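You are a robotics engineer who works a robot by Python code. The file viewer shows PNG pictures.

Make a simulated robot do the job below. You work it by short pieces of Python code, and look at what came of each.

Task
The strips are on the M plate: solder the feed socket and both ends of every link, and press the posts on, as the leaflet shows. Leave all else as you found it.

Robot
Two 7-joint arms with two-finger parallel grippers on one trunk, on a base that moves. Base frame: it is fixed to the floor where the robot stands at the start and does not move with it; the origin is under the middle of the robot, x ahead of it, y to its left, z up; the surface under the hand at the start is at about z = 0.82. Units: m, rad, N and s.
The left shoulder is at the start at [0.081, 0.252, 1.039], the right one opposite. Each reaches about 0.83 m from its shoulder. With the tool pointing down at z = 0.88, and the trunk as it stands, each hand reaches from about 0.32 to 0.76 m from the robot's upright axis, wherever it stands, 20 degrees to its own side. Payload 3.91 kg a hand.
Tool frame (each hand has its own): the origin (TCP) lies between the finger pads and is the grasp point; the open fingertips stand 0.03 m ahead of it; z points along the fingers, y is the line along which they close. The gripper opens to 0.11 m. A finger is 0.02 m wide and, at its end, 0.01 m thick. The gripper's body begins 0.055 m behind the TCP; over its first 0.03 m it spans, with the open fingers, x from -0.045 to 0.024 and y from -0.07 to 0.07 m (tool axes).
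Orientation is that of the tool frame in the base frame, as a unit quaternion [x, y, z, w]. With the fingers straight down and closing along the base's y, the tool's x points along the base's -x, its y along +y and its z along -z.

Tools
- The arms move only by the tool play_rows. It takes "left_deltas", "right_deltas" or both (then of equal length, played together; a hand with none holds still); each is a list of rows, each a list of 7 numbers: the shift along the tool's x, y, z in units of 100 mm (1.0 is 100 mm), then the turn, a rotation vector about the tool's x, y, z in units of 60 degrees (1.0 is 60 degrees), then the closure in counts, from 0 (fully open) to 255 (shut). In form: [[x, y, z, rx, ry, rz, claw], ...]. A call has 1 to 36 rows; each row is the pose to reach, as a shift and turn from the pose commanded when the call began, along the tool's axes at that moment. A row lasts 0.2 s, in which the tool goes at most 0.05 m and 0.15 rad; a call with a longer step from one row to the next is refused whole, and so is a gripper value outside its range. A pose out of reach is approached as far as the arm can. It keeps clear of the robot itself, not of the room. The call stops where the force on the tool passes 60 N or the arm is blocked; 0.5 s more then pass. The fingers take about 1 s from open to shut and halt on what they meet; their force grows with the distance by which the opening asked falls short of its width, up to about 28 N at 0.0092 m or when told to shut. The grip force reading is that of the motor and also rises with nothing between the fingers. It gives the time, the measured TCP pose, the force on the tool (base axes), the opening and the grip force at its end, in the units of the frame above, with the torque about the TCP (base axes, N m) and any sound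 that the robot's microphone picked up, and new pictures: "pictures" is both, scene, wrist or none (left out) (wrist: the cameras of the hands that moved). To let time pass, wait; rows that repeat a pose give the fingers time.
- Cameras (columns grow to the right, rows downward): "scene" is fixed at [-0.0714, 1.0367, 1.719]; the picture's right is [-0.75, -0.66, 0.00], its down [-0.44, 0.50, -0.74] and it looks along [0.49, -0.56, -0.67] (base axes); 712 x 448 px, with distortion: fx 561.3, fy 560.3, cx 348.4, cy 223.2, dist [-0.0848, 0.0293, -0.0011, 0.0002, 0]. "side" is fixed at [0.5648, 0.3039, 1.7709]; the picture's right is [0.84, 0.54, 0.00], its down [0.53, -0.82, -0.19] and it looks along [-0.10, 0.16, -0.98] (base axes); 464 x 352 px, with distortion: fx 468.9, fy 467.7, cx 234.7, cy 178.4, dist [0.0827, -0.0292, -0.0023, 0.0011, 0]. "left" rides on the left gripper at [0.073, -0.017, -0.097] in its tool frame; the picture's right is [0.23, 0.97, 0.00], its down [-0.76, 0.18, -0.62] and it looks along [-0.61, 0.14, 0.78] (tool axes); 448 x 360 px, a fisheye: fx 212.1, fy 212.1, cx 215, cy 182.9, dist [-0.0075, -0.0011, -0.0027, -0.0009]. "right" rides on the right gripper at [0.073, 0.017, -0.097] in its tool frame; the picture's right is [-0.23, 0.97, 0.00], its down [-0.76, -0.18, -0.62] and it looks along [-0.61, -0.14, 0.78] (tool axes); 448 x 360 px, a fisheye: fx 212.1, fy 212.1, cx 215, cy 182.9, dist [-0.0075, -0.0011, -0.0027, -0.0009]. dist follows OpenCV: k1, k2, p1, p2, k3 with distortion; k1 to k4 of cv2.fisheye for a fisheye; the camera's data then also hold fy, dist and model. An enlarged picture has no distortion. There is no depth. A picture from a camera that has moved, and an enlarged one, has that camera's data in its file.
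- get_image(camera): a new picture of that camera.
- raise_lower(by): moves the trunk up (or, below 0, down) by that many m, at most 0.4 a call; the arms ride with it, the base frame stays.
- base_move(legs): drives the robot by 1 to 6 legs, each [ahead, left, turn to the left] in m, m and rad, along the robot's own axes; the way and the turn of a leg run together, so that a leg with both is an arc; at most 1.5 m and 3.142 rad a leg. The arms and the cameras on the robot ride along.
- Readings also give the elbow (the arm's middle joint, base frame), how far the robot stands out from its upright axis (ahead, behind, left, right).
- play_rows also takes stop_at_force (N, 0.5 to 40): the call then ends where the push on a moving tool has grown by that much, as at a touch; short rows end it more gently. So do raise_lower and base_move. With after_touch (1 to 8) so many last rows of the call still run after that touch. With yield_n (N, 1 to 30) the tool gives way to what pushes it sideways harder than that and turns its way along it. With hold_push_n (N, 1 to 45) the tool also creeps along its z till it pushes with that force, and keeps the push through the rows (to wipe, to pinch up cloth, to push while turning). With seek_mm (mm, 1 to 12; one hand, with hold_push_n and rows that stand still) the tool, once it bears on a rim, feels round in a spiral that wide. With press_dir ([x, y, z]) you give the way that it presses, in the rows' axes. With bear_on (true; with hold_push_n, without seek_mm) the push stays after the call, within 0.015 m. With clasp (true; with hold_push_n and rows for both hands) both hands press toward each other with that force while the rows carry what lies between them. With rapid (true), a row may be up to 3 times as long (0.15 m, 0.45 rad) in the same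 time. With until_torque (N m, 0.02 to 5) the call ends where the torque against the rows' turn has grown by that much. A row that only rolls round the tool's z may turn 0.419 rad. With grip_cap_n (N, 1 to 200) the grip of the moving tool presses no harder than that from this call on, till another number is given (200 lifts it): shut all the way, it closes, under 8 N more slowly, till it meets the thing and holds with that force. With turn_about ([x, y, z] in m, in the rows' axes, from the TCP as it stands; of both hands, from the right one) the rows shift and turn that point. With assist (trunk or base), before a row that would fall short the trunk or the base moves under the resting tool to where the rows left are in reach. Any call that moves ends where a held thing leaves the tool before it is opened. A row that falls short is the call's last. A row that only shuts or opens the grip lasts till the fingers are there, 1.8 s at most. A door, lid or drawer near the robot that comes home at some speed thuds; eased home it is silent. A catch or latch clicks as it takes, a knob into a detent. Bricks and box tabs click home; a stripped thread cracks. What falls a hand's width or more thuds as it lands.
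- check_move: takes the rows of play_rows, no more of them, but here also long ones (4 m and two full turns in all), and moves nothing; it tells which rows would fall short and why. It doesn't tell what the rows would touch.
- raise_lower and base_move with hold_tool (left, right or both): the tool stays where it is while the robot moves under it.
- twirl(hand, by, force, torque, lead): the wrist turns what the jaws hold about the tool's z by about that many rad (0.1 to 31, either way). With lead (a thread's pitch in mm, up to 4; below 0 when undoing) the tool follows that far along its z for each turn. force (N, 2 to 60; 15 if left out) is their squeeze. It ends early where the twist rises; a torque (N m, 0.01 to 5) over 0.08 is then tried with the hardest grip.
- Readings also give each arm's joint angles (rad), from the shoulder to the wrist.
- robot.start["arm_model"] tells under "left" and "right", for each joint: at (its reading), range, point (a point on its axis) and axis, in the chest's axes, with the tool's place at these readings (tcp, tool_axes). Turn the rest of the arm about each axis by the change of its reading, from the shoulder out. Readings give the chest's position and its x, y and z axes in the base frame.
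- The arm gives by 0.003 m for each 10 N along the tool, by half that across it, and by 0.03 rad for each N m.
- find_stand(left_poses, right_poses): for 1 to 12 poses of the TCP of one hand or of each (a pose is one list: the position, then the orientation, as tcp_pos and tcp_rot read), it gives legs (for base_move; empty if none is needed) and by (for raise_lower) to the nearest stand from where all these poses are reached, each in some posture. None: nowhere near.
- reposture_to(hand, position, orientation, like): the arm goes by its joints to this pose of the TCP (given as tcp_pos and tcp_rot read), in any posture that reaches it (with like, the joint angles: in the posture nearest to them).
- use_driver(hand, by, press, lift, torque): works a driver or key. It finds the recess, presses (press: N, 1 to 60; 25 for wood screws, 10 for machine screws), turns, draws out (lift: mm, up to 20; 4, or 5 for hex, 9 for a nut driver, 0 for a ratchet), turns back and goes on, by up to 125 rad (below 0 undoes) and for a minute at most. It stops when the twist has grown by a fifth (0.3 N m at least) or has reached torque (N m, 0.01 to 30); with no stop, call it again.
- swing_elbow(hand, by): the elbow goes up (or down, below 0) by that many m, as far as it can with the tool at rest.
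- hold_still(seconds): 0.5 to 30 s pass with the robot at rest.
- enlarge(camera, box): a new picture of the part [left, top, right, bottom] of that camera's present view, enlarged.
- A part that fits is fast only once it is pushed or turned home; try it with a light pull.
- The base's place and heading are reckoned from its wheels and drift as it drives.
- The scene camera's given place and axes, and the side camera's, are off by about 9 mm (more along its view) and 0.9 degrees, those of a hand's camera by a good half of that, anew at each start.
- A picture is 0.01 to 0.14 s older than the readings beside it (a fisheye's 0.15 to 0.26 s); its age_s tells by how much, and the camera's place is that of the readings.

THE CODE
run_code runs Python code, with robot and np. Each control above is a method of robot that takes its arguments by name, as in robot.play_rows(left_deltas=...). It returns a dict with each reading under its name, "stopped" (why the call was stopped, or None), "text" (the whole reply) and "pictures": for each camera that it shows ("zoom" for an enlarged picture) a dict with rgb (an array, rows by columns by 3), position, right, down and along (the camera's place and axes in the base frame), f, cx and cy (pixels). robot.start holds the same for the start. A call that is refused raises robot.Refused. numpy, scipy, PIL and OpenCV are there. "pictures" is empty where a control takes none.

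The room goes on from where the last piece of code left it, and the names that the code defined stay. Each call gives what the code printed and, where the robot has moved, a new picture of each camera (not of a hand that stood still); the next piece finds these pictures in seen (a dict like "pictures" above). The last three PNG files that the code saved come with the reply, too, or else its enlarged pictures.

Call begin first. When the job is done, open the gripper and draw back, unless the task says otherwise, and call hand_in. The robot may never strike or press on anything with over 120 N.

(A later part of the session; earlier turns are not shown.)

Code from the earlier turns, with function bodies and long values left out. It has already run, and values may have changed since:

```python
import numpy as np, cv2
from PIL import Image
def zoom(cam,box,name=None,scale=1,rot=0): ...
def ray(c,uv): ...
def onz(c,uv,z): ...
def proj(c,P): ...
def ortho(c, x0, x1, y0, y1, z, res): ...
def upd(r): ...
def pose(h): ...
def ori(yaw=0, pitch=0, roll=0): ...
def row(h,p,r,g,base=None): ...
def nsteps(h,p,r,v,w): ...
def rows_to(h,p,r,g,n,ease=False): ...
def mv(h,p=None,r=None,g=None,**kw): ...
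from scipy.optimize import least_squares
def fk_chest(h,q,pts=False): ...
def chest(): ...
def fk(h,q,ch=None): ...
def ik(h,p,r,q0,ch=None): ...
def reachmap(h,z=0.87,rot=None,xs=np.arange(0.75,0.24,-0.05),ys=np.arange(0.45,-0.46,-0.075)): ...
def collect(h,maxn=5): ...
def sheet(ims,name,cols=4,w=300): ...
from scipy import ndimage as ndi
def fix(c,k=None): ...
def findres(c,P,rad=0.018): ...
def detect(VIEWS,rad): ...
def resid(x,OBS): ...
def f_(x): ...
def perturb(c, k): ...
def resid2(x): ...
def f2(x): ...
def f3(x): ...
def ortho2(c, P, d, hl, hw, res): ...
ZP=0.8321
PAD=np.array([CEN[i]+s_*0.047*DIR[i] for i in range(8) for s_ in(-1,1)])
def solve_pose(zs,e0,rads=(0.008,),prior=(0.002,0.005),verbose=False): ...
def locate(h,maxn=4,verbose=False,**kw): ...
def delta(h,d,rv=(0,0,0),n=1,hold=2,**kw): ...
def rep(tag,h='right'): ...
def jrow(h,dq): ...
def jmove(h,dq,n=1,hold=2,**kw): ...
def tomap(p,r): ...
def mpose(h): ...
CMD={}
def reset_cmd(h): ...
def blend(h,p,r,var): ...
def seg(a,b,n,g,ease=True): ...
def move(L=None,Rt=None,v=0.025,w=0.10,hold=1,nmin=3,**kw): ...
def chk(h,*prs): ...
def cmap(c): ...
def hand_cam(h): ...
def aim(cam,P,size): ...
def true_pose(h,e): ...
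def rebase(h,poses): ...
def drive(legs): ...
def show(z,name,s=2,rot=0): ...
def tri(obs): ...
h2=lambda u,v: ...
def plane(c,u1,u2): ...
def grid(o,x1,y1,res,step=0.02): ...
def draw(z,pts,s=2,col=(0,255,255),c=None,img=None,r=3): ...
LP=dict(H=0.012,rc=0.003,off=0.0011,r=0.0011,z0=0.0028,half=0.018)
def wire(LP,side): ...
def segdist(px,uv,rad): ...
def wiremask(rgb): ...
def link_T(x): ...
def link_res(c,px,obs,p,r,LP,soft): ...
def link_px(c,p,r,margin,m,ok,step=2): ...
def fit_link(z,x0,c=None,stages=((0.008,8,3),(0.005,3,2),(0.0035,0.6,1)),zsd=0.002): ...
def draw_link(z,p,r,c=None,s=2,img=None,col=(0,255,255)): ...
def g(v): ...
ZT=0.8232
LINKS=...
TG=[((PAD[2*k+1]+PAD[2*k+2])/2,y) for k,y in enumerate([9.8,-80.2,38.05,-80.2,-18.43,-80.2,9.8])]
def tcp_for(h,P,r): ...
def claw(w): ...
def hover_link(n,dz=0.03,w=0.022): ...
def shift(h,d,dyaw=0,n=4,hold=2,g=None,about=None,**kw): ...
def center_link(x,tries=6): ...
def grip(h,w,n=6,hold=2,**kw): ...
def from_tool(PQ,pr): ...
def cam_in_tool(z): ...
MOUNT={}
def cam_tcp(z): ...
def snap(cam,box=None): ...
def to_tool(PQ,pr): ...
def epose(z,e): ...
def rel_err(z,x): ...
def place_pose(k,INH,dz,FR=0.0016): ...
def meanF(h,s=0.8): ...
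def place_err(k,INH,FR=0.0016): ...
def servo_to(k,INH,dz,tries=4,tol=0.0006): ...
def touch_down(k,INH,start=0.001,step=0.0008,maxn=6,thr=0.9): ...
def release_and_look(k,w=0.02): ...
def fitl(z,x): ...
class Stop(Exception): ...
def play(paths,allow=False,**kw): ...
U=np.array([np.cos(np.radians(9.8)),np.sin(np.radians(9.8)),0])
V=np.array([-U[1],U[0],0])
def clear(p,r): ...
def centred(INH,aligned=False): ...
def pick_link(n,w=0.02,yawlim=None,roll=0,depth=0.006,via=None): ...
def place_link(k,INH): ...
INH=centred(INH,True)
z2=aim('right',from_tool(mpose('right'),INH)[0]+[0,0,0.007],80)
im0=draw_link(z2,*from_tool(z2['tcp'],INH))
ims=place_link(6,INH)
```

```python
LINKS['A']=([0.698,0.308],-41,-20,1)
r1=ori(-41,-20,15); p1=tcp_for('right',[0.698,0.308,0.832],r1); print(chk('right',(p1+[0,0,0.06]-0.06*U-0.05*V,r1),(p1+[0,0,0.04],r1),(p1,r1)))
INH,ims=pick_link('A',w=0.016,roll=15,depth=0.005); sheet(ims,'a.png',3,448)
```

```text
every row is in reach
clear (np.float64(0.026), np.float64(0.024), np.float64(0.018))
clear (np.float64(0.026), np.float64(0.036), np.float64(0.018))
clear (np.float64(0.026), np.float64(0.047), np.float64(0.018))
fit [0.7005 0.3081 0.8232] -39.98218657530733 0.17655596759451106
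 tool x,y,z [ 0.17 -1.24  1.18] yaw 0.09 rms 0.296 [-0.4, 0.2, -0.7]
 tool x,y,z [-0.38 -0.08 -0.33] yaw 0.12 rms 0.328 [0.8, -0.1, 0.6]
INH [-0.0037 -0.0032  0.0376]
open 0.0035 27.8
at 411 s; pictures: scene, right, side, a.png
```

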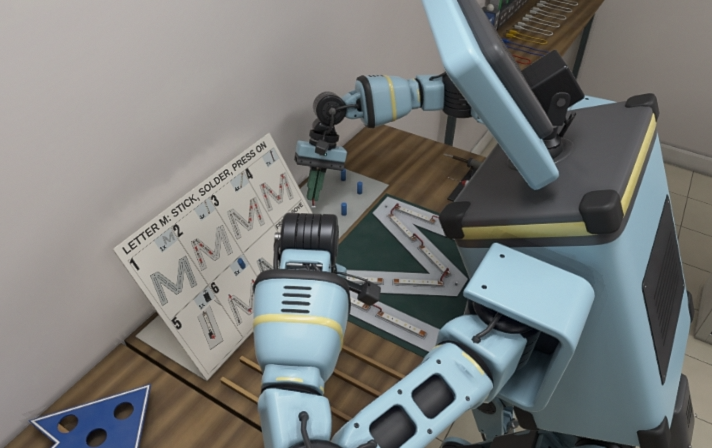

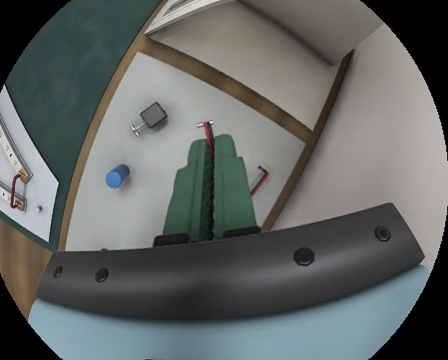

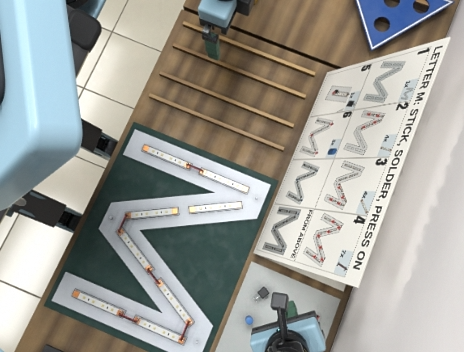

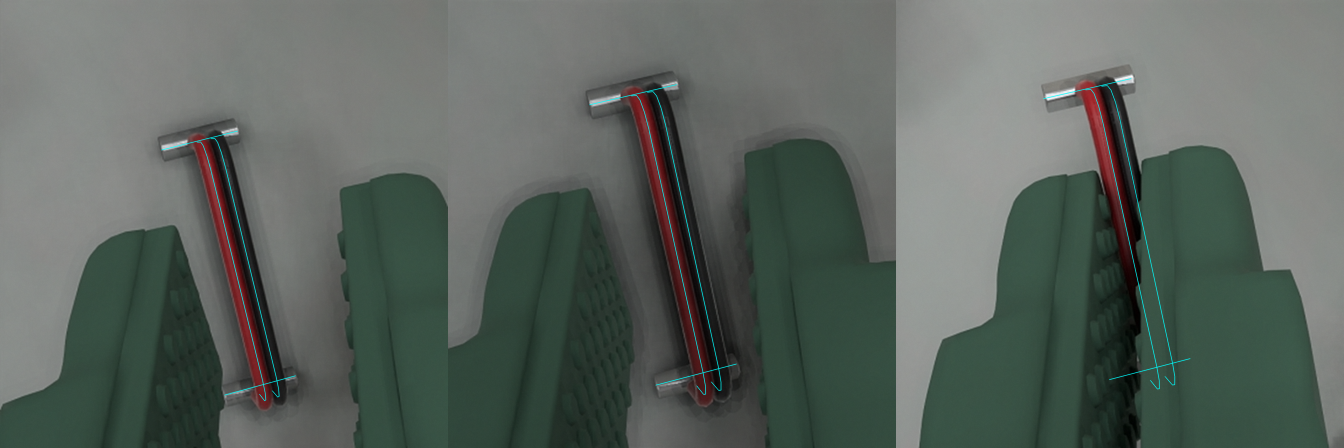

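```python
def pathclear(a,b,n=12): return np.array([clear(p,r) for p,r,_ in seg(a,b,n,0)]).min(0)
mv('right',CMD['right'][0]-0.04*V-0.02*U+[0,0,0.02],v=0.01,quiet=True)
mv('right',[0.53,0.25,0.93],quiet=True)
print(pathclear(CMD['right'],place_pose(1,INH,0.06)),chk('right',place_pose(1,INH,0.06),place_pose(1,INH,0)))
ims=place_link(1,INH); sheet(ims,'a.png',2,480)
```

```text
[ 0.204  0.083 -0.154] every row is in reach
every row is in reach (np.float64(0.23), np.float64(0.092), np.float64(-0.154)) (np.float64(0.23), np.float64(0.063), np.float64(-0.154))
 err [ 0.17 -1.49 -9.43] -0.05
 err [-0.15 -0.37 -4.17] -0.08
  dz 1.0 F [-0.7 -0.2 -0.2] err [-0.09 -0.34 -1.67] -0.09
  dz 0.2 F [-0.3  0.1  0.4] err [-0.05 -0.35 -0.72] -0.08
  dz -0.6 F [-0.2 -0.3  0.6] err [-0.05 -0.26  0.23] -0.04
  dz -1.4 F [-0.3 -0.4  0.1] err [-0.07 -0.28  0.23] -0.05
  dz -2.2 F [ 0.2 -0.   2.7] err [-0.06 -0.32  0.37] -0.07
 true err [-0.04 -0.34  0.2 ]
at 435 s; pictures: scene, right, side, a.png
```

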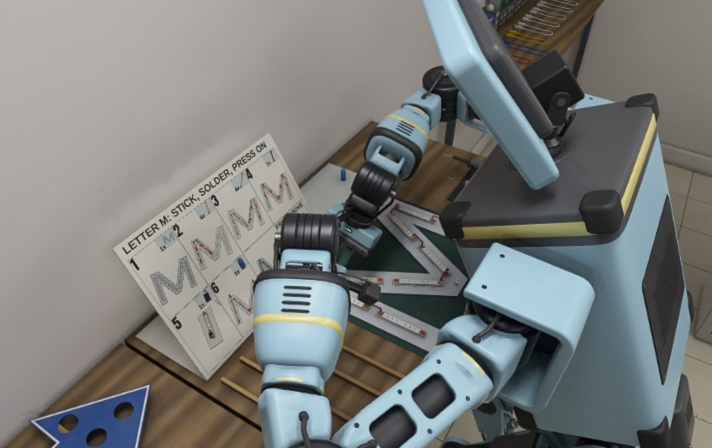

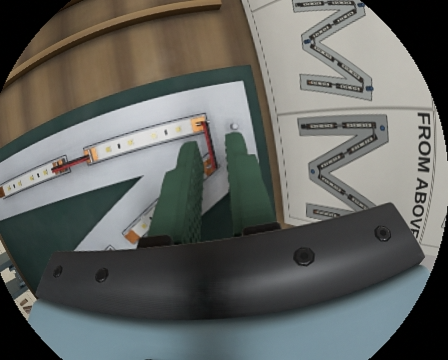

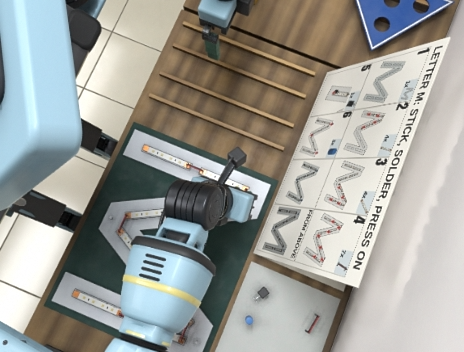

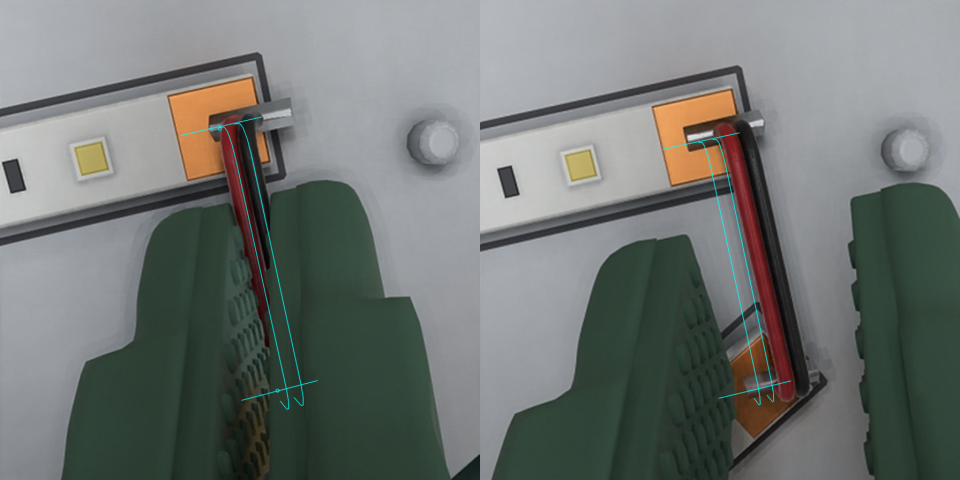

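```python
ZL=ZP+0.0015
r1=ori(-80.2,-15,0); x=np.r_[(TG[1][0]+0.0035*U)[:2],ZL,np.radians(-80.2)]
mv('right',tcp_for('right',x[:3]+[0,0,0.035],r1),r1,claw(0.018),v=0.005,w=0.04,hold=3,quiet=True)
def redmask_fit(z,c,x,LPz):
    # fit on the plate: red wire against its colour, black wire against darkness
    f=z['rgb'].astype(float); r_,g,b=f[...,0],f[...,1],f[...,2]
    red=np.clip(((r_-g)/np.maximum(r_,20)-0.5)/0.15,0,1)*np.clip((0.16-(g-b)/np.maximum(r_,20))/0.08,0,1)*(r_>35)
    dark=np.clip((52-np.maximum(r_,g))/15,0,1)*(np.abs(g-r_)<9)
    m=np.maximum(red,dark); ok=wiremask(z['rgb'])[1]; x=np.array(x,float)
    for margin,soft,step in((0.006,4,2),(0.003,0.7,1)):
        px,yy,xx=link_px(c,*link_T(x),margin,m,ok,step); mm=ndi.gaussian_filter(m,soft*1.2) if soft>1 else m
        s_=least_squares(lambda v:link_res(c,px,mm[yy,xx],*link_T([v[0],v[1],LPz,v[2]]),LP,soft),x[[0,1,3]],x_scale=[.001,.001,.03],max_nfev=20); x[[0,1,3]]=s_.x
    return x,np.sqrt(np.mean(s_.fun**2))
e,zs=locate('right',3,verbose=True); zz=aim('right',x[:3]+[0,0,0.007],75); c=perturb(fix(zz),e)
x,rms=redmask_fit(zz,c,x,ZL); d=x[:3]-TG[1][0]; print(d@U,d@V,np.degrees(x[3]),rms)
Image.fromarray(draw_link(zz,*link_T(x),c=c)).resize((600,600)).save('a.png')
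```

```text
pnp n 2 rms 0.002 e [-2.54  0.3  -0.66  0.14  0.03 -0.42] sd [0.23 0.33 0.61 4.94 4.79 1.34]
0.0034410476729289634 -0.0002728900821738633 -79.62947399376421 0.3940919754045298
at 437 s; pictures: scene, right, side, a.png
```

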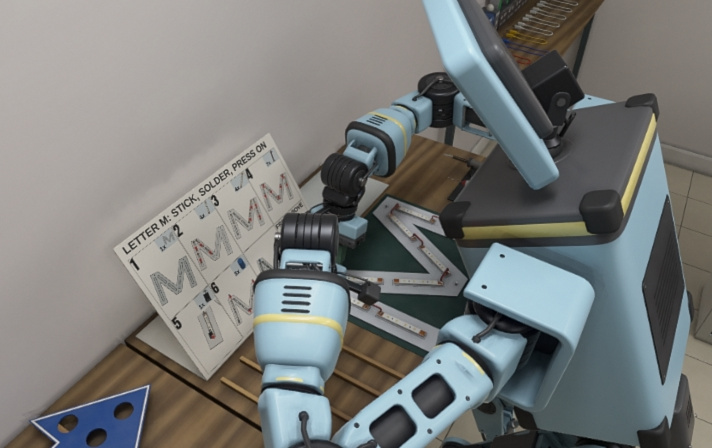

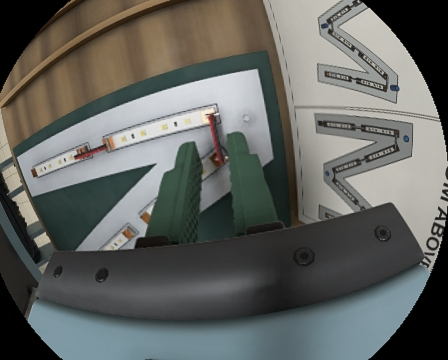

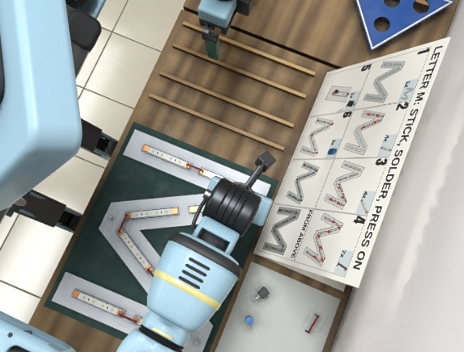

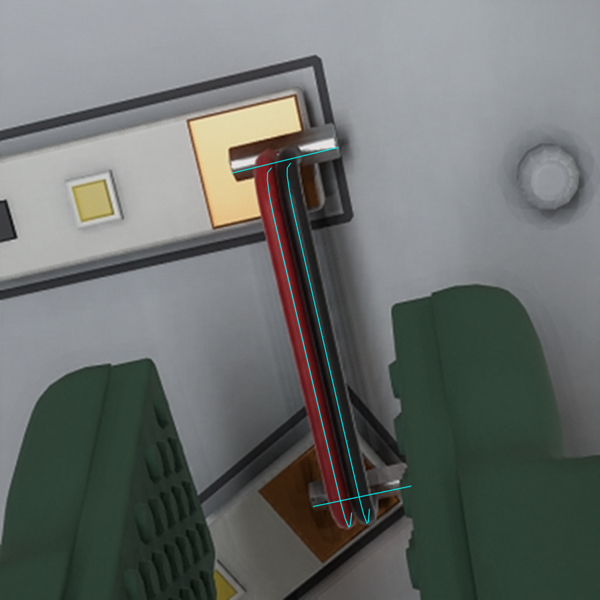

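```python
def regrip_place(k,x,pit):
    r1=ori(np.degrees(x[3]),pit,0); p1=tcp_for('right',x[:3]+[0,0,LP['H']]+r1.apply([0,0,0.005]),r1)
    e,zs=locate('right',3); blend('right',*epose(zs[0],e),0.3)
    mv('right',p1+[0,0,0.012],r1,v=0.004,quiet=True); mv('right',p1,r1,v=0.0015,hold=2,quiet=True)
    for i in range(5):
        e,zs=locate('right',3); tp=epose(zs[0],e); loc=r1.inv().apply(p1-tp[0]); print(' tool err',(loc*1e3).round(2))
        if abs(loc[1])<0.0005 and abs(loc[0])<0.002 and abs(loc[2])<0.0016: break
        if i<4: shift('right',(p1-tp[0])*0.85,n=5)
    INH=centred(to_tool(tp,link_T(x)),True)
    grip('right',0.001,n=4,hold=3,quiet=True); shift('right',np.array([0,0,0.004]),n=5)
    z2=aim('right',from_tool(mpose('right'),INH)[0]+[0,0,0.007],80)
    return INH,draw_link(z2,*from_tool(z2['tcp'],INH))
def finish_place(k,INH):
    servo_to(k,INH,0.004)
    for it in range(3):
        d,e=touch_down(k,INH,maxn=7)
        los=INH[0]-MOUNT['right'][0]; los/=np.linalg.norm(los); lw=CMD['right'][1].apply(los); t=(d[2]-0.0002)/lw[2]
        d=d-t*lw; INH=(INH[0]+t*los,INH[1]); print(' true err',(d*1e3).round(2))
        if np.hypot(d[0],d[1])<0.0008: break
        if it<2:
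            shift('right',np.array([0,0,0.003]),n=4); servo_to(k,INH,0.003,tol=0.0004)
    zz=aim('right',TG[k][0],90); im=draw(zz,PAD[2*k+1:2*k+3],c=perturb(fix(zz),e),img=draw_link(zz,*from_tool(zz['tcp'],INH)))
    return INH,im
x[:3]+=0.0004*V
INH,im0=regrip_place(1,x,-15); INH,im1=finish_place(1,INH); sheet([im0,im1],'a.png',2,480)
```

```text
tool err [-0.29 -0.53 -0.19]
 tool err [0.13 0.32 0.24]
 err [-2.96 -0.62 -3.49] -0.29
 err [-0.76  0.02 -4.12] -0.29
 err [ 0.05 -0.13 -4.44] 0.19
  dz 1.0 F [-0.4 -0.  -0.1] err [ 0.16 -0.05 -1.42] 0.22
  dz 0.2 F [-0.2  0.2  0.1] err [ 0.13 -0.17 -0.7 ] 0.17
  dz -0.6 F [-0.2 -0.4  0.9] err [ 0.21 -0.05  0.31] 0.22
 true err [ 0.2  -0.08  0.2 ]
at 456 s; pictures: scene, right, side, a.png
```

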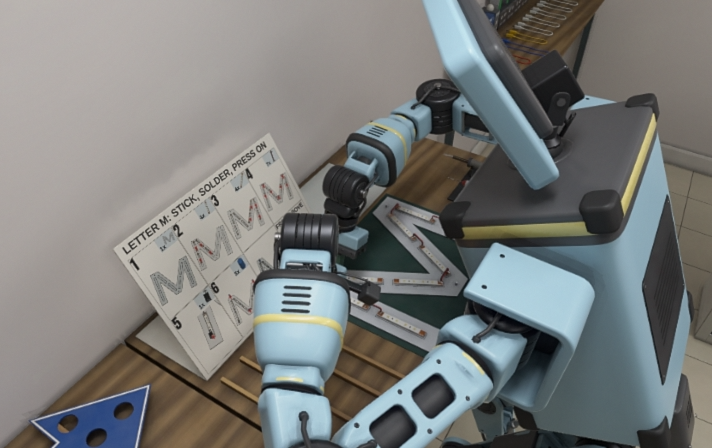

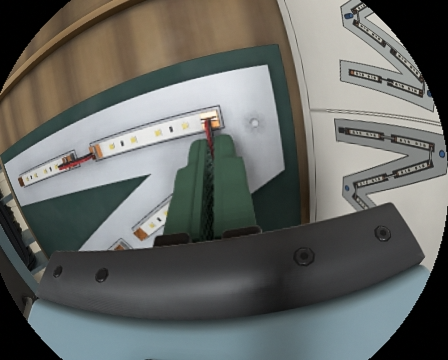

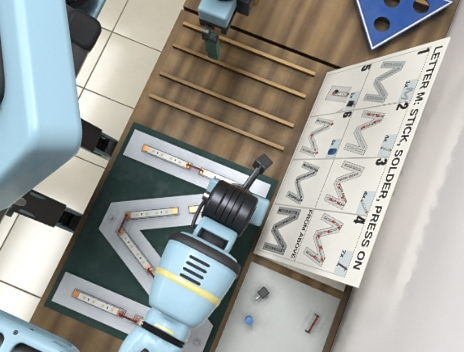

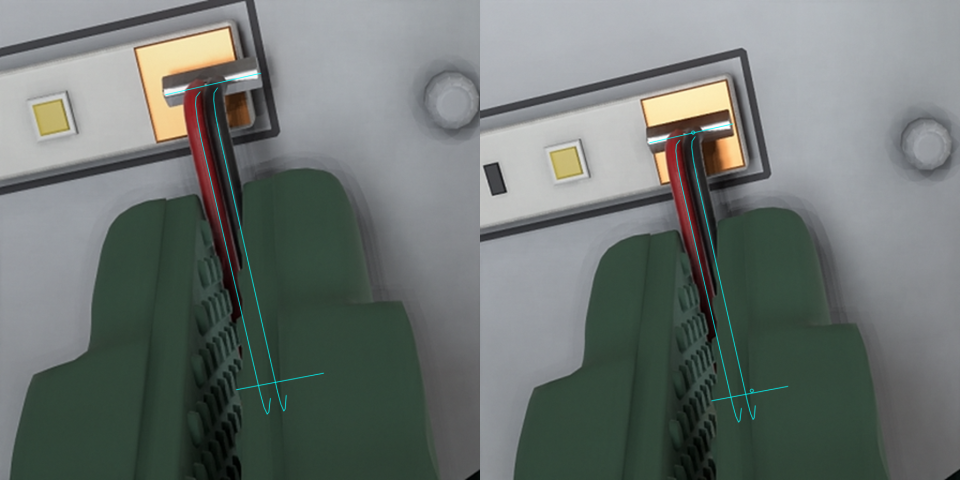

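```python
im=release_and_look(1,0.016)[1]
mv('right',CMD['right'][0]+[0,0,0.03],quiet=True); mv('right',[0.53,0.22,0.93],quiet=True)
LINKS['B']=([0.7535,0.300],-90,-22,2)
r1=ori(-90,-22,15); p1=tcp_for('right',[0.7535,0.300,0.832],r1); pv=p1+[0,0,0.06]-0.06*U-0.05*V
print(chk('right',(pv,r1),(p1+[0,0,0.04],r1),(p1,r1)),pathclear(CMD['right'],(pv,r1)),pathclear((pv,r1),(p1+[0,0,0.045],r1)))
INH,ims=pick_link('B',w=0.016,roll=15,depth=0.005); sheet([im]+ims,'a.png',4,340)
```

```text
every row is in reach [0.077 0.083 0.047] [0.017 0.027 0.025]
clear (np.float64(0.016), np.float64(0.036), np.float64(0.023))
clear (np.float64(0.016), np.float64(0.031), np.float64(0.023))
clear (np.float64(0.016), np.float64(0.024), np.float64(0.023))
fit [0.7546 0.3004 0.8232] -91.06347971049563 0.22610759086293392
 tool x,y,z [-1.53 -1.75  1.38] yaw 0.12 rms 0.348 [-0.1, 0.4, 0.5]
 tool x,y,z [ 0.03  0.21 -0.22] yaw 0.12 rms 0.344 [-0.5, 0.6, 0.3]
INH [-0.0038 -0.0032  0.0375]
open 0.0034 28.2
at 482 s; pictures: scene, right, side, a.png
```

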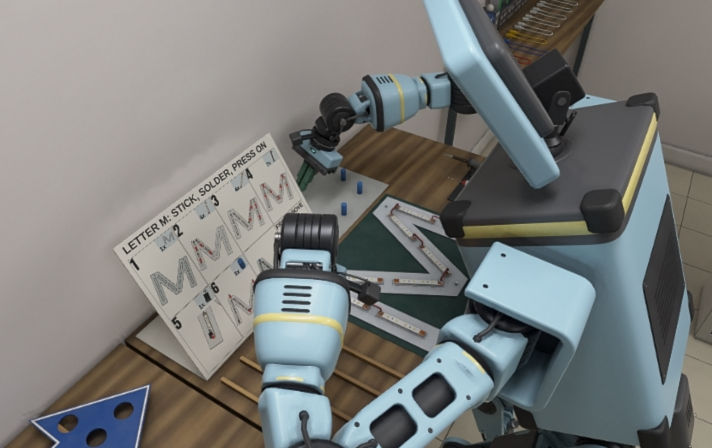

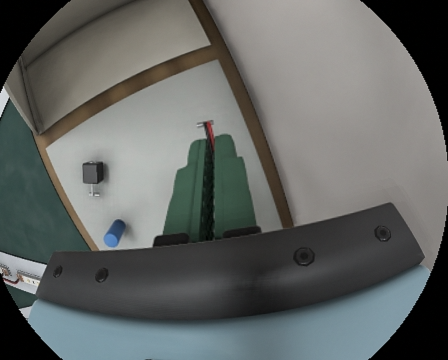

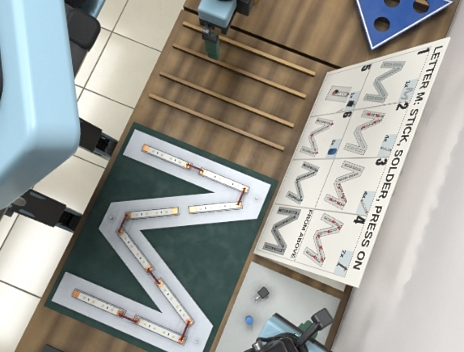

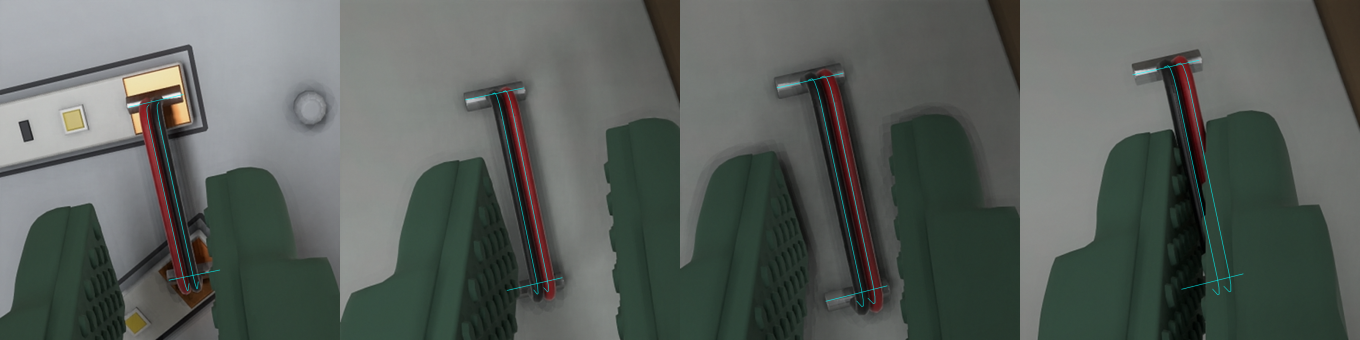

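```python
mv('right',CMD['right'][0]-0.05*V-0.04*U+[0,0,0.02],v=0.01,quiet=True)
mv('right',[0.53,0.22,0.93],quiet=True)
t=chk('right',place_pose(2,INH,0.06),place_pose(2,INH,0)); print(t,pathclear(CMD['right'],place_pose(2,INH,0.06)))
if 'every' in t:
    mv('right',*place_pose(2,INH,0.06),quiet=True)
z2=aim('right',from_tool(mpose('right'),INH)[0]+[0,0,0.007],80)
im=draw_link(z2,*from_tool(z2['tcp'],INH)); im=draw_link(z2,*from_tool(z2['tcp'],centred(INH,True)),img=im,col=(255,255,0)); sheet([im],'a.png',1,600)
```

```text
every row is in reach [ 0.211  0.11  -0.11 ]
at 491 s; pictures: scene, right, side, a.png
```

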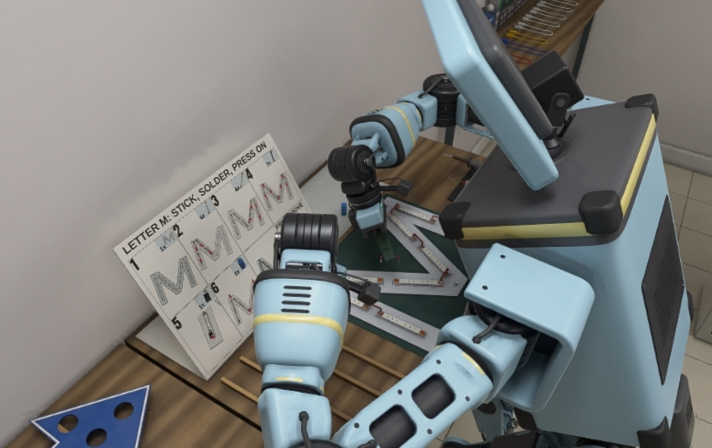

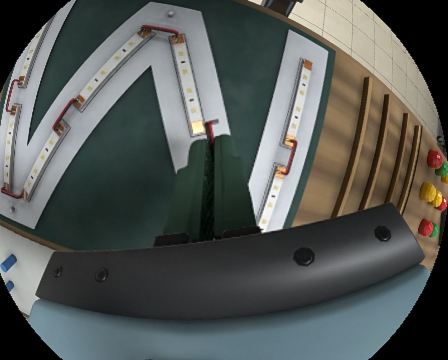

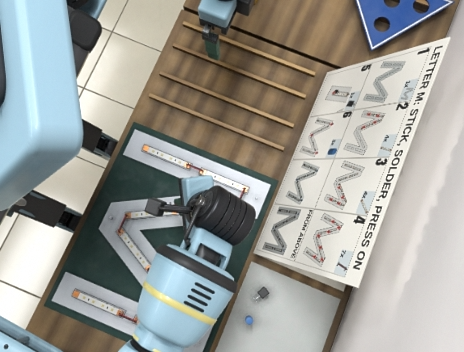

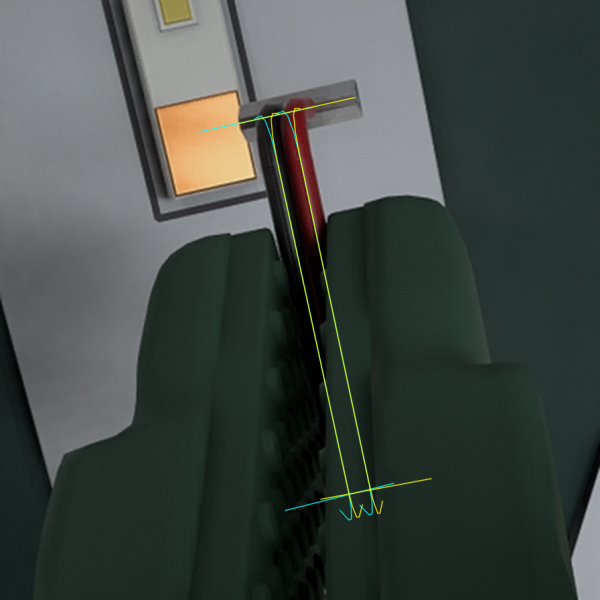

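```python
INH=centred(INH,True)
t=chk('right',place_pose(2,INH,0.06),place_pose(2,INH,0)); print(t); assert 'every' in t
mv('right',*place_pose(2,INH,0.05),quiet=True); mv('right',*place_pose(2,INH,0.010),v=0.008,hold=3,quiet=True)
INH,im1=finish_place(2,INH); sheet([im1],'a.png',1,500)
```

```text
every row is in reach
 err [ 0.53 -0.53 -9.8 ] -0.06
 err [-0.13 -0.93 -4.86] -0.05
 err [-0.17 -0.93 -4.93] -0.05
 err [-0.42  0.06 -4.47] -0.05
  dz 1.0 F [ 0.8 -0.6  0. ] err [ 0.07 -0.45 -1.12] -0.04
  dz 0.2 F [ 0.2 -0.1  0. ] err [ 0.08 -0.52 -0.09] -0.05
  dz -0.6 F [ 0.5 -0.6  0.1] err [ 0.07 -0.5   0.91] -0.04
  dz -1.4 F [ 0.5 -0.5  0.1] err [ 0.04 -0.46  0.92] -0.04
  dz -2.2 F [ 0.3 -0.4  2.5] err [ 0.04 -0.54  1.26] -0.04
 true err [ 0.22 -0.54  0.2 ]
at 509 s; pictures: scene, right, side, a.png
```

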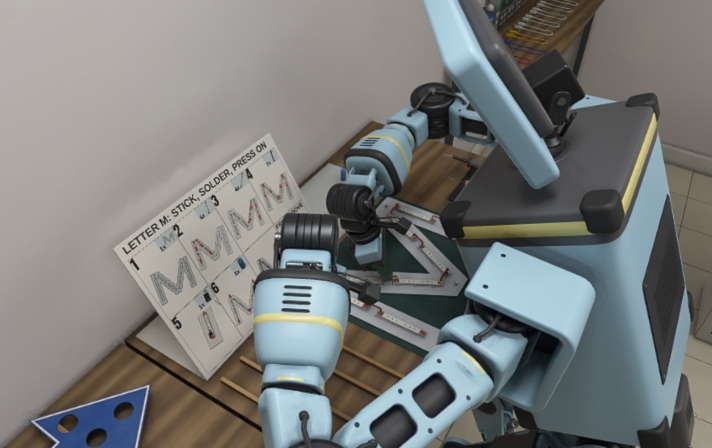

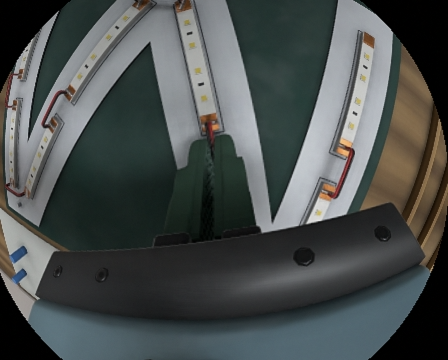

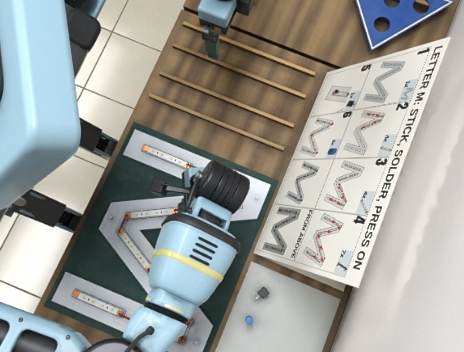

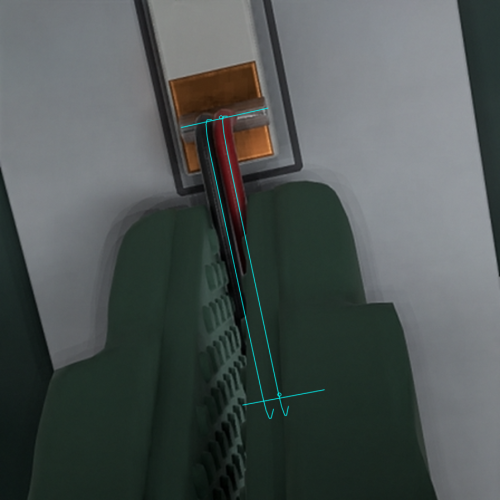

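```python
im=release_and_look(2,0.016)[1]
mv('right',CMD['right'][0]+[0,0,0.03],quiet=True); mv('right',[0.56,0.12,0.95],ori(10),claw(0.06),quiet=True)
ims=[]
for k in range(7):
    zz=aim('side',TG[k][0],58); c=fix(zz); yaw=np.radians(TG[k][1])
    if k not in(5,6): ims.append(ortho2(c,TG[k][0]+[0,0,0.0015],[np.cos(yaw),np.sin(yaw),0],0.028,0.011,0.000125))
Image.fromarray(np.hstack(ims+[cv2.resize(im,(448,448))])).save('a.png')
SK=np.array([0.641,0.294,0.83])
K0=aim('side',SK,58)
mv('right',[0.60,0.27,0.90],ori(10,10),hold=4,quiet=True); print(clear(*CMD['right']))
K1=aim('right',SK,70)
mv('right',[0.61,0.245,0.90],ori(50,10),hold=4,quiet=True)
K2=aim('right',SK,70)
show(K1,'b.png',2); show(K2,'c.png',2)
```

```text
(np.float64(0.181), np.float64(0.041), np.float64(0.011))
at 521 s; pictures: scene, right, side, a.png, b.png, c.png
```

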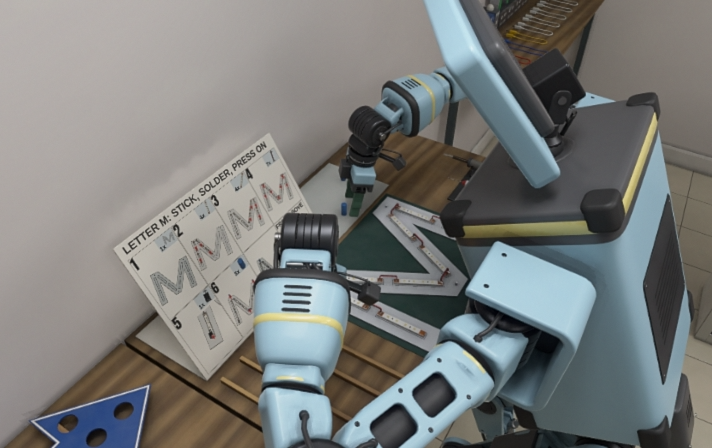

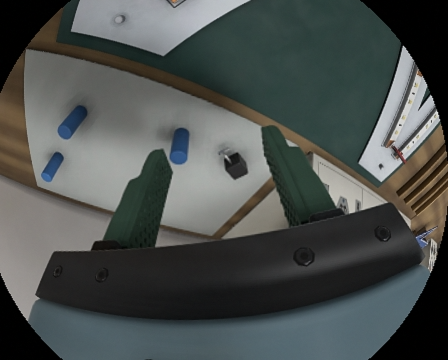

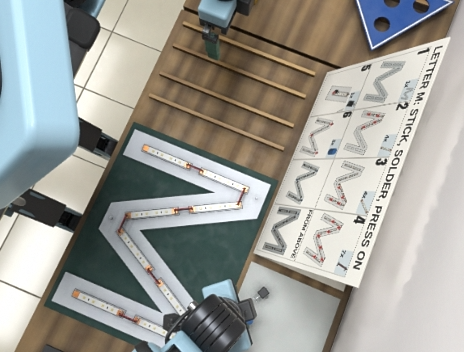

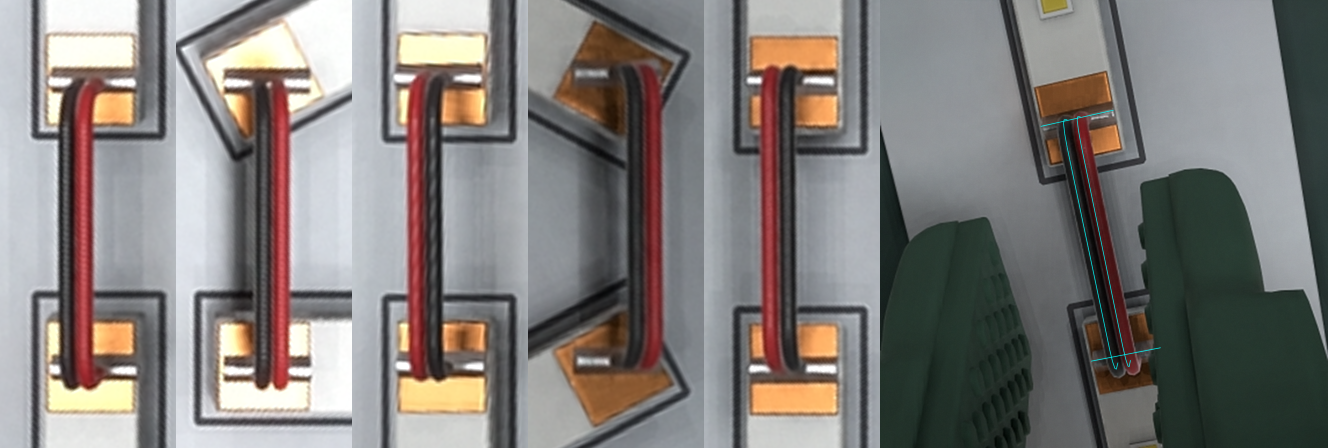

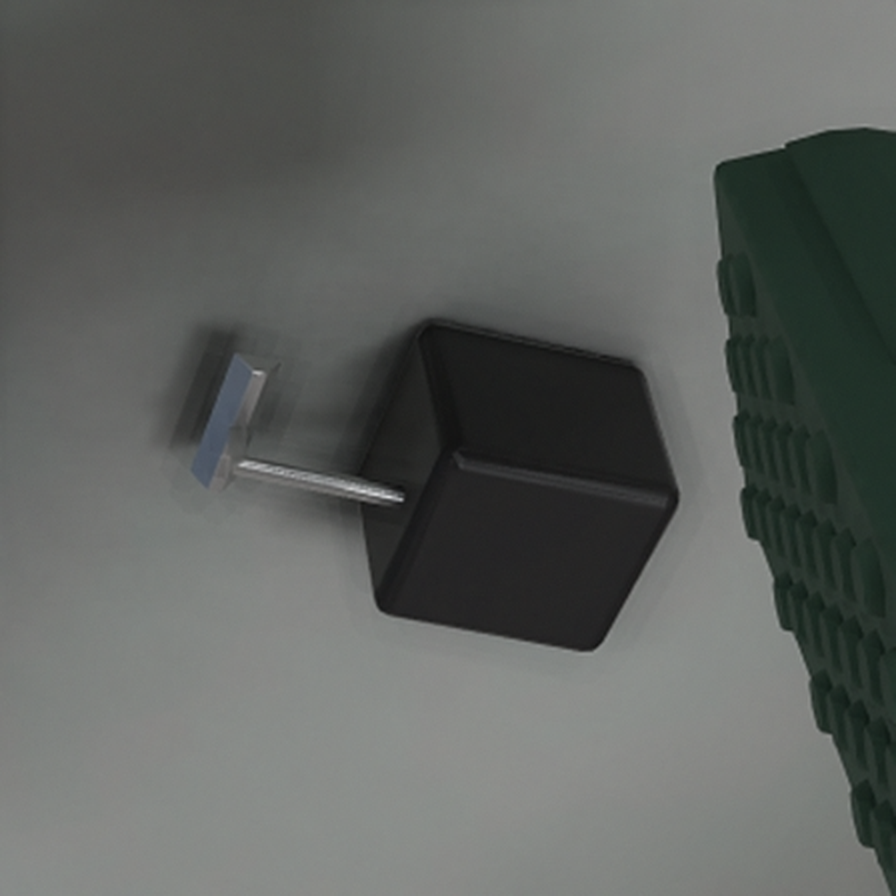

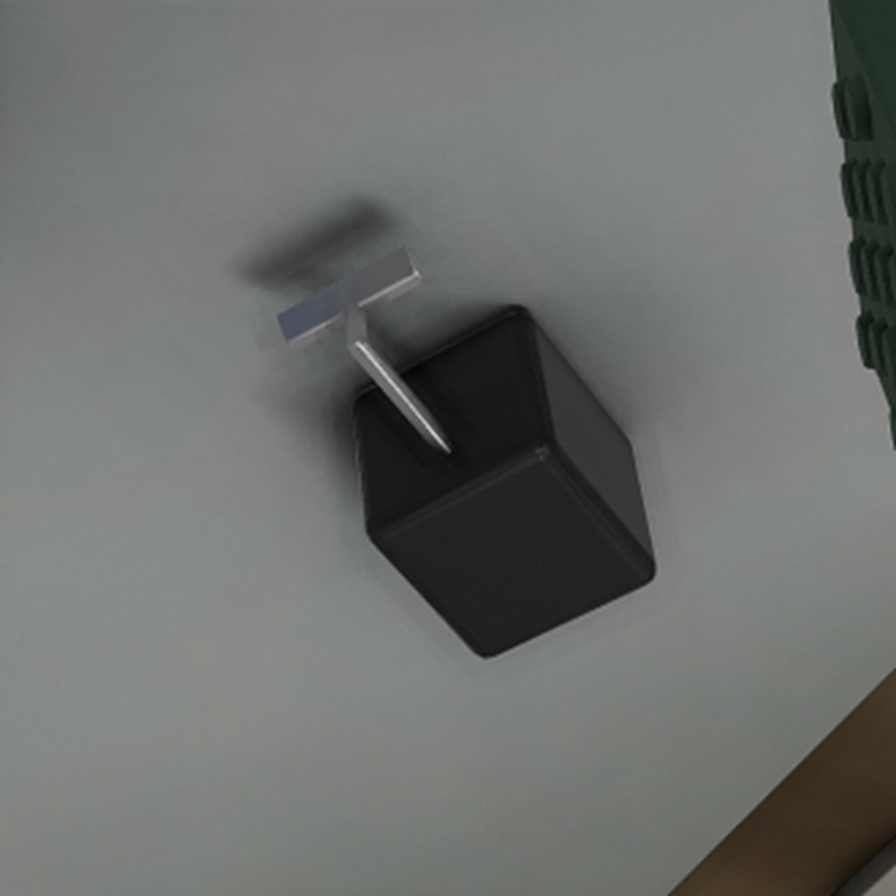

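```python
def sock_pts(s):
    a,b,h,d,zf=s
    return dict(tfn=[a,-b,h],tbn=[-a,-b,h],tbf=[-a,b,h],tff=[a,b,h],bfn=[a,-b,0],bbn=[-a,-b,0],bff=[a,b,0],fn=[d,-0.0055,zf],ff=[d,0.0055,zf])
O=[(0,'fn',258,365),(0,'ff',210,480),(0,'tfn',455,455),(0,'tbn',682,492),(0,'tbf',597,657),(0,'tff',373,611),(0,'bfn',424,315),(0,'bbn',645,365),
   (1,'ff',286,328),(1,'fn',412,266),(1,'tfn',545,448),(1,'tbn',659,577),(1,'tbf',484,662),(1,'tff',363,532),(1,'bfn',523,301),(1,'bff',350,397)]
Cs=[fix(K1),fix(K2)]
def g(v):
    P=sock_pts(v[:5]); o=[]
    for i,n,u,w in O:
        p,r_=link_T(v[5+4*i:9+4*i]); o.append(proj(Cs[i],p+r_.apply(P[n]))-h2(u,w))
    return np.r_[np.ravel(o),(v[7::4]-0.8217)/0.0007,(v[5:9]-v[9:13])/[0.0015,0.0015,0.0015,0.01]]
s_=least_squares(g,[0.008,0.008,0.016,0.02,0.0075]+[0.641,0.299,0.8217,np.radians(-108)]*2,x_scale=0.001)
SS=s_.x[:5]; print(SS*1e3,s_.x[5:].reshape(2,4),np.abs(s_.fun).max()); XS=s_.x[5:].reshape(2,4).mean(0)
def draw_sock(z,p,r,c=None,s=2,col=(0,255,255),img=None):
    c=c or fix(z); im=img if img is not None else cv2.resize(z['rgb'],None,fx=s,fy=s,interpolation=cv2.INTER_CUBIC); a,b,h,d,zf=SS
    sq=np.array([[a,b,0],[a,-b,0],[-a,-b,0],[-a,b,0],[a,b,0]])
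    for P in[sq,sq+[0,0,h],np.array([[d,-0.0055,zf],[d,0.0055,zf]])]:
        uv=(proj(c,p+r.apply(P))+0.5)*s-0.5; cv2.polylines(im,[np.round(uv*16).astype(np.int32)],False,col,1,cv2.LINE_AA,4)
    return im
sheet([draw_sock(K1,*link_T(s_.x[5:9])),draw_sock(K2,*link_T(s_.x[9:13])),draw_sock(K0,*link_T(XS))[:,110:818]],'a.png',3,448)
for yaw in(-108,72):
  for pit in(-25,-15,0,15):
    r1=ori(yaw,pit); p1=tcp_for('right',XS[:3]+[0,0,0.004],r1); print(yaw,pit,np.array([clear(p1+[0,0,dz],r1) for dz in(0,0.03,0.06)]).min(0))
```

```text
[ 8.6293  7.7059 15.4521 21.4243  6.6   ] [[ 0.6425  0.2975  0.8215 -1.8908]
 [ 0.642   0.2982  0.8214 -1.892 ]] 3.287121679614472
-108 -25 [0.115 0.032 0.024]
-108 -15 [0.105 0.008 0.002]
-108 0 [ 0.09   0.001 -0.027]
-108 15 [ 0.073  0.001 -0.059]
72 -25 [ 0.06  0.   -0.09]
72 -15 [ 0.069  0.001 -0.054]
72 0 [ 0.086  0.03  -0.012]
72 15 [0.097 0.054 0.009]
at 521 s; pictures: a.png
```

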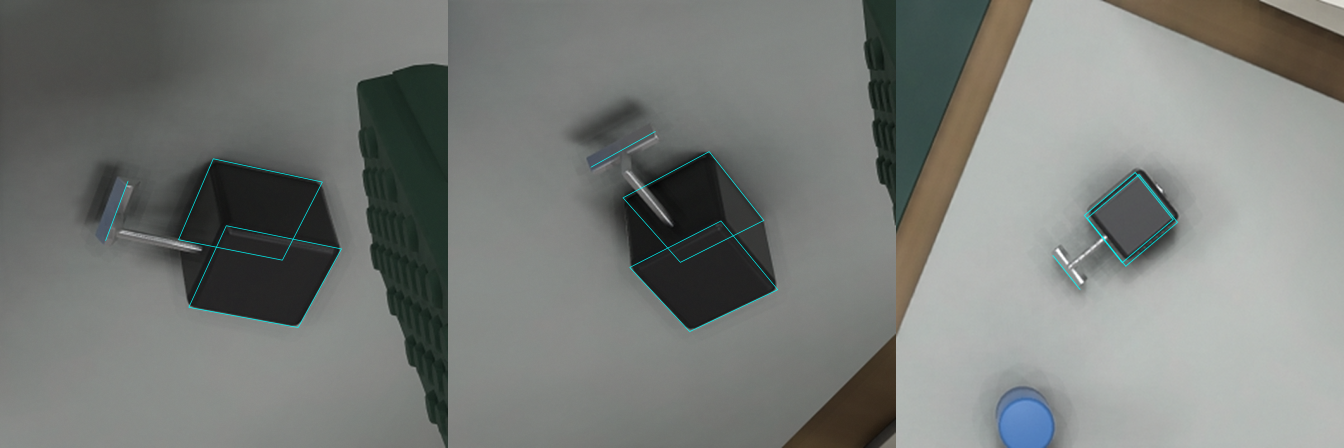

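```python
from scipy.spatial import ConvexHull
SS=np.array([0.009,0.008,0.016,0.0215,0.007])
def hull_sd(px,uv):
    eq=ConvexHull(uv).equations; return (px@eq[:,:2].T+eq[:,2]).max(1)
def box_pts():
    a,b,h=SS[:3]; e=0.0007; P=[]
    for sx in(-1,1):
        for sy in(-1,1):
            for sz in(-1,1):
                for k in range(3):
                    q=np.array([a-e,b-e,h/2-e]); q[k]+=e; P.append(q*[sx,sy,sz]+[0,0,h/2])
    return np.array(P)
BP=box_pts()
def fit_sil(z,x,pts,maskf,c=None,zsd=0.001,yawsd=0.1):
    c=c or fix(z); m,ok=maskf(z['rgb']); x=np.array(x,float); x0=x.copy(); H,W=m.shape
    for margin,soft,step in((45,4,3),(14,0.7,1)):
        yy,xx=np.mgrid[0:H:step,0:W:step]; px=np.c_[xx.ravel(),yy.ravel()].astype(float); p,r=link_T(x)
        k=(np.abs(hull_sd(px,proj(c,p+r.apply(pts))))<margin)&ok[yy,xx].ravel(); px=px[k]
        mm=(ndi.gaussian_filter(m*ok,soft*1.2)/np.maximum(ndi.gaussian_filter(ok*1.0,soft*1.2),1e-3) if soft>1 else m)[yy.ravel()[k],xx.ravel()[k]]
        def g(v):
            p,r=link_T(v); return np.r_[1/(1+np.exp(np.clip(hull_sd(px,proj(c,p+r.apply(pts)))/soft,-30,30)))-mm,(v[2]-x0[2])/zsd*3,(v[3]-x0[3])/yawsd]
        s_=least_squares(g,x,x_scale=[.001,.001,.001,.03],max_nfev=20); x=s_.x
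    return x,np.sqrt(np.mean(s_.fun**2))
def darkmask(rgb):
    f=rgb.astype(float); r_,g,b=f[...,0],f[...,1],f[...,2]
    green=ndi.binary_dilation(ndi.binary_opening((ndi.gaussian_filter(g-r_,1.5)>7)&(g<120),iterations=1),iterations=3)
    return np.clip((72-g)/22,0,1),~green
r1=ori(-108.4,-25); gpS=lambda x,r: tcp_for('right',x[:3]+[0,0,0.0075],r); p1=gpS(XS,r1)
mv('right',[0.58,0.2,0.94],ori(-30,0),claw(0.032),quiet=True)
pv=p1+[0,0,0.06]-0.04*U-0.04*V; print(pathclear(CMD['right'],(pv,r1)),pathclear((pv,r1),(p1+[0,0,0.035],r1)),chk('right',(pv,r1),(p1,r1)))
mv('right',pv,r1,quiet=True); mv('right',p1+[0,0,0.03],r1,v=0.008,hold=3,quiet=True)
z=aim('right',XS[:3]+[0,0,0.008],80); x,rms=fit_sil(z,XS,BP,darkmask); print(x,np.degrees(x[3]),rms)
sheet([draw_sock(z,*link_T(x))],'a.png',1,600)
```

```text
[0.155 0.097 0.045] [0.115 0.045 0.024] every row is in reach
[ 0.646   0.2941  0.8206 -2.1732] -124.51724114276607 0.5892287045723269
at 530 s; pictures: scene, right, side, a.png
```

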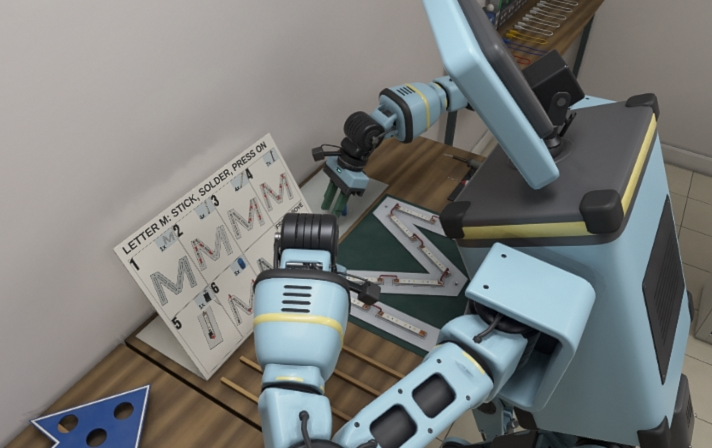

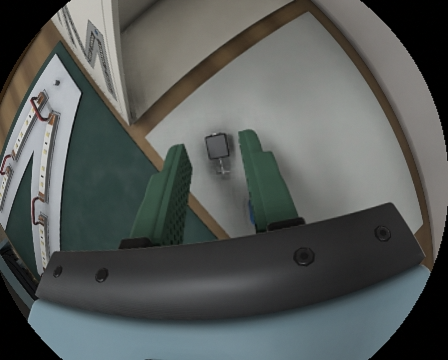

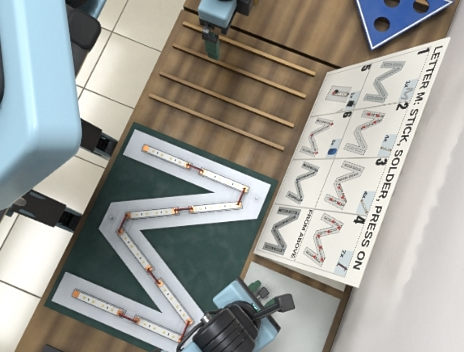

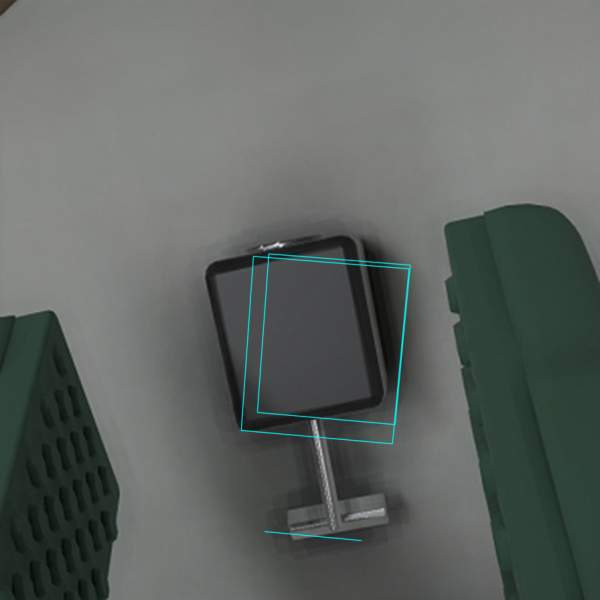

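```python
def fit_pts(c,obs,x0,s,zsd=0.0007):
    P=sock_pts(SS)
    def g(v):
        p,r_=link_T(v); return np.r_[np.ravel([proj(c,p+r_.apply(P[n]))-((np.array(uv)+0.5)/s-0.5) for n,uv in obs.items()]),(v[2]-x0[2])/zsd]
    s_=least_squares(g,x0,x_scale=[.001,.001,.001,.03]); return s_.x,np.abs(s_.fun).max()
x,rms=fit_pts(fix(z),dict(tbn=(204,266),tbf=(357,232),tff=(387,403),tfn=(238,434),fn=(289,524),ff=(387,508)),XS,600/448); print(x,np.degrees(x[3]),rms)
im0=draw_sock(z,*link_T(x))
blend('right',*z['tcp'],0.5)
r1=ori(np.degrees(x[3]),-25); p1=gpS(x,r1)
mv('right',p1+[0,0,0.014],r1,v=0.004,quiet=True); mv('right',p1,r1,v=0.0015,hold=2)
z=aim('right',x[:3]+[0,0,0.008],80)
Image.fromarray(draw_sock(z,*link_T(x))).save('a.png'); print(r1.inv().apply(p1-z['tcp'][0])*1e3)
```

```text
[ 0.6443  0.2969  0.82   -1.9005] -108.88877468247296 2.5725631276261254
right t 534.0 p [0.6386 0.2833 0.8565] err [-0.9 -0.5  1.6] 0.2 F [-0.3, -0.8, -0.1] T [-0.02, 0.0, 0.0] open 0.0322 gf 0.2
[-1.5658 -0.7381  1.7902]
at 534 s; pictures: scene, right, side, a.png
```

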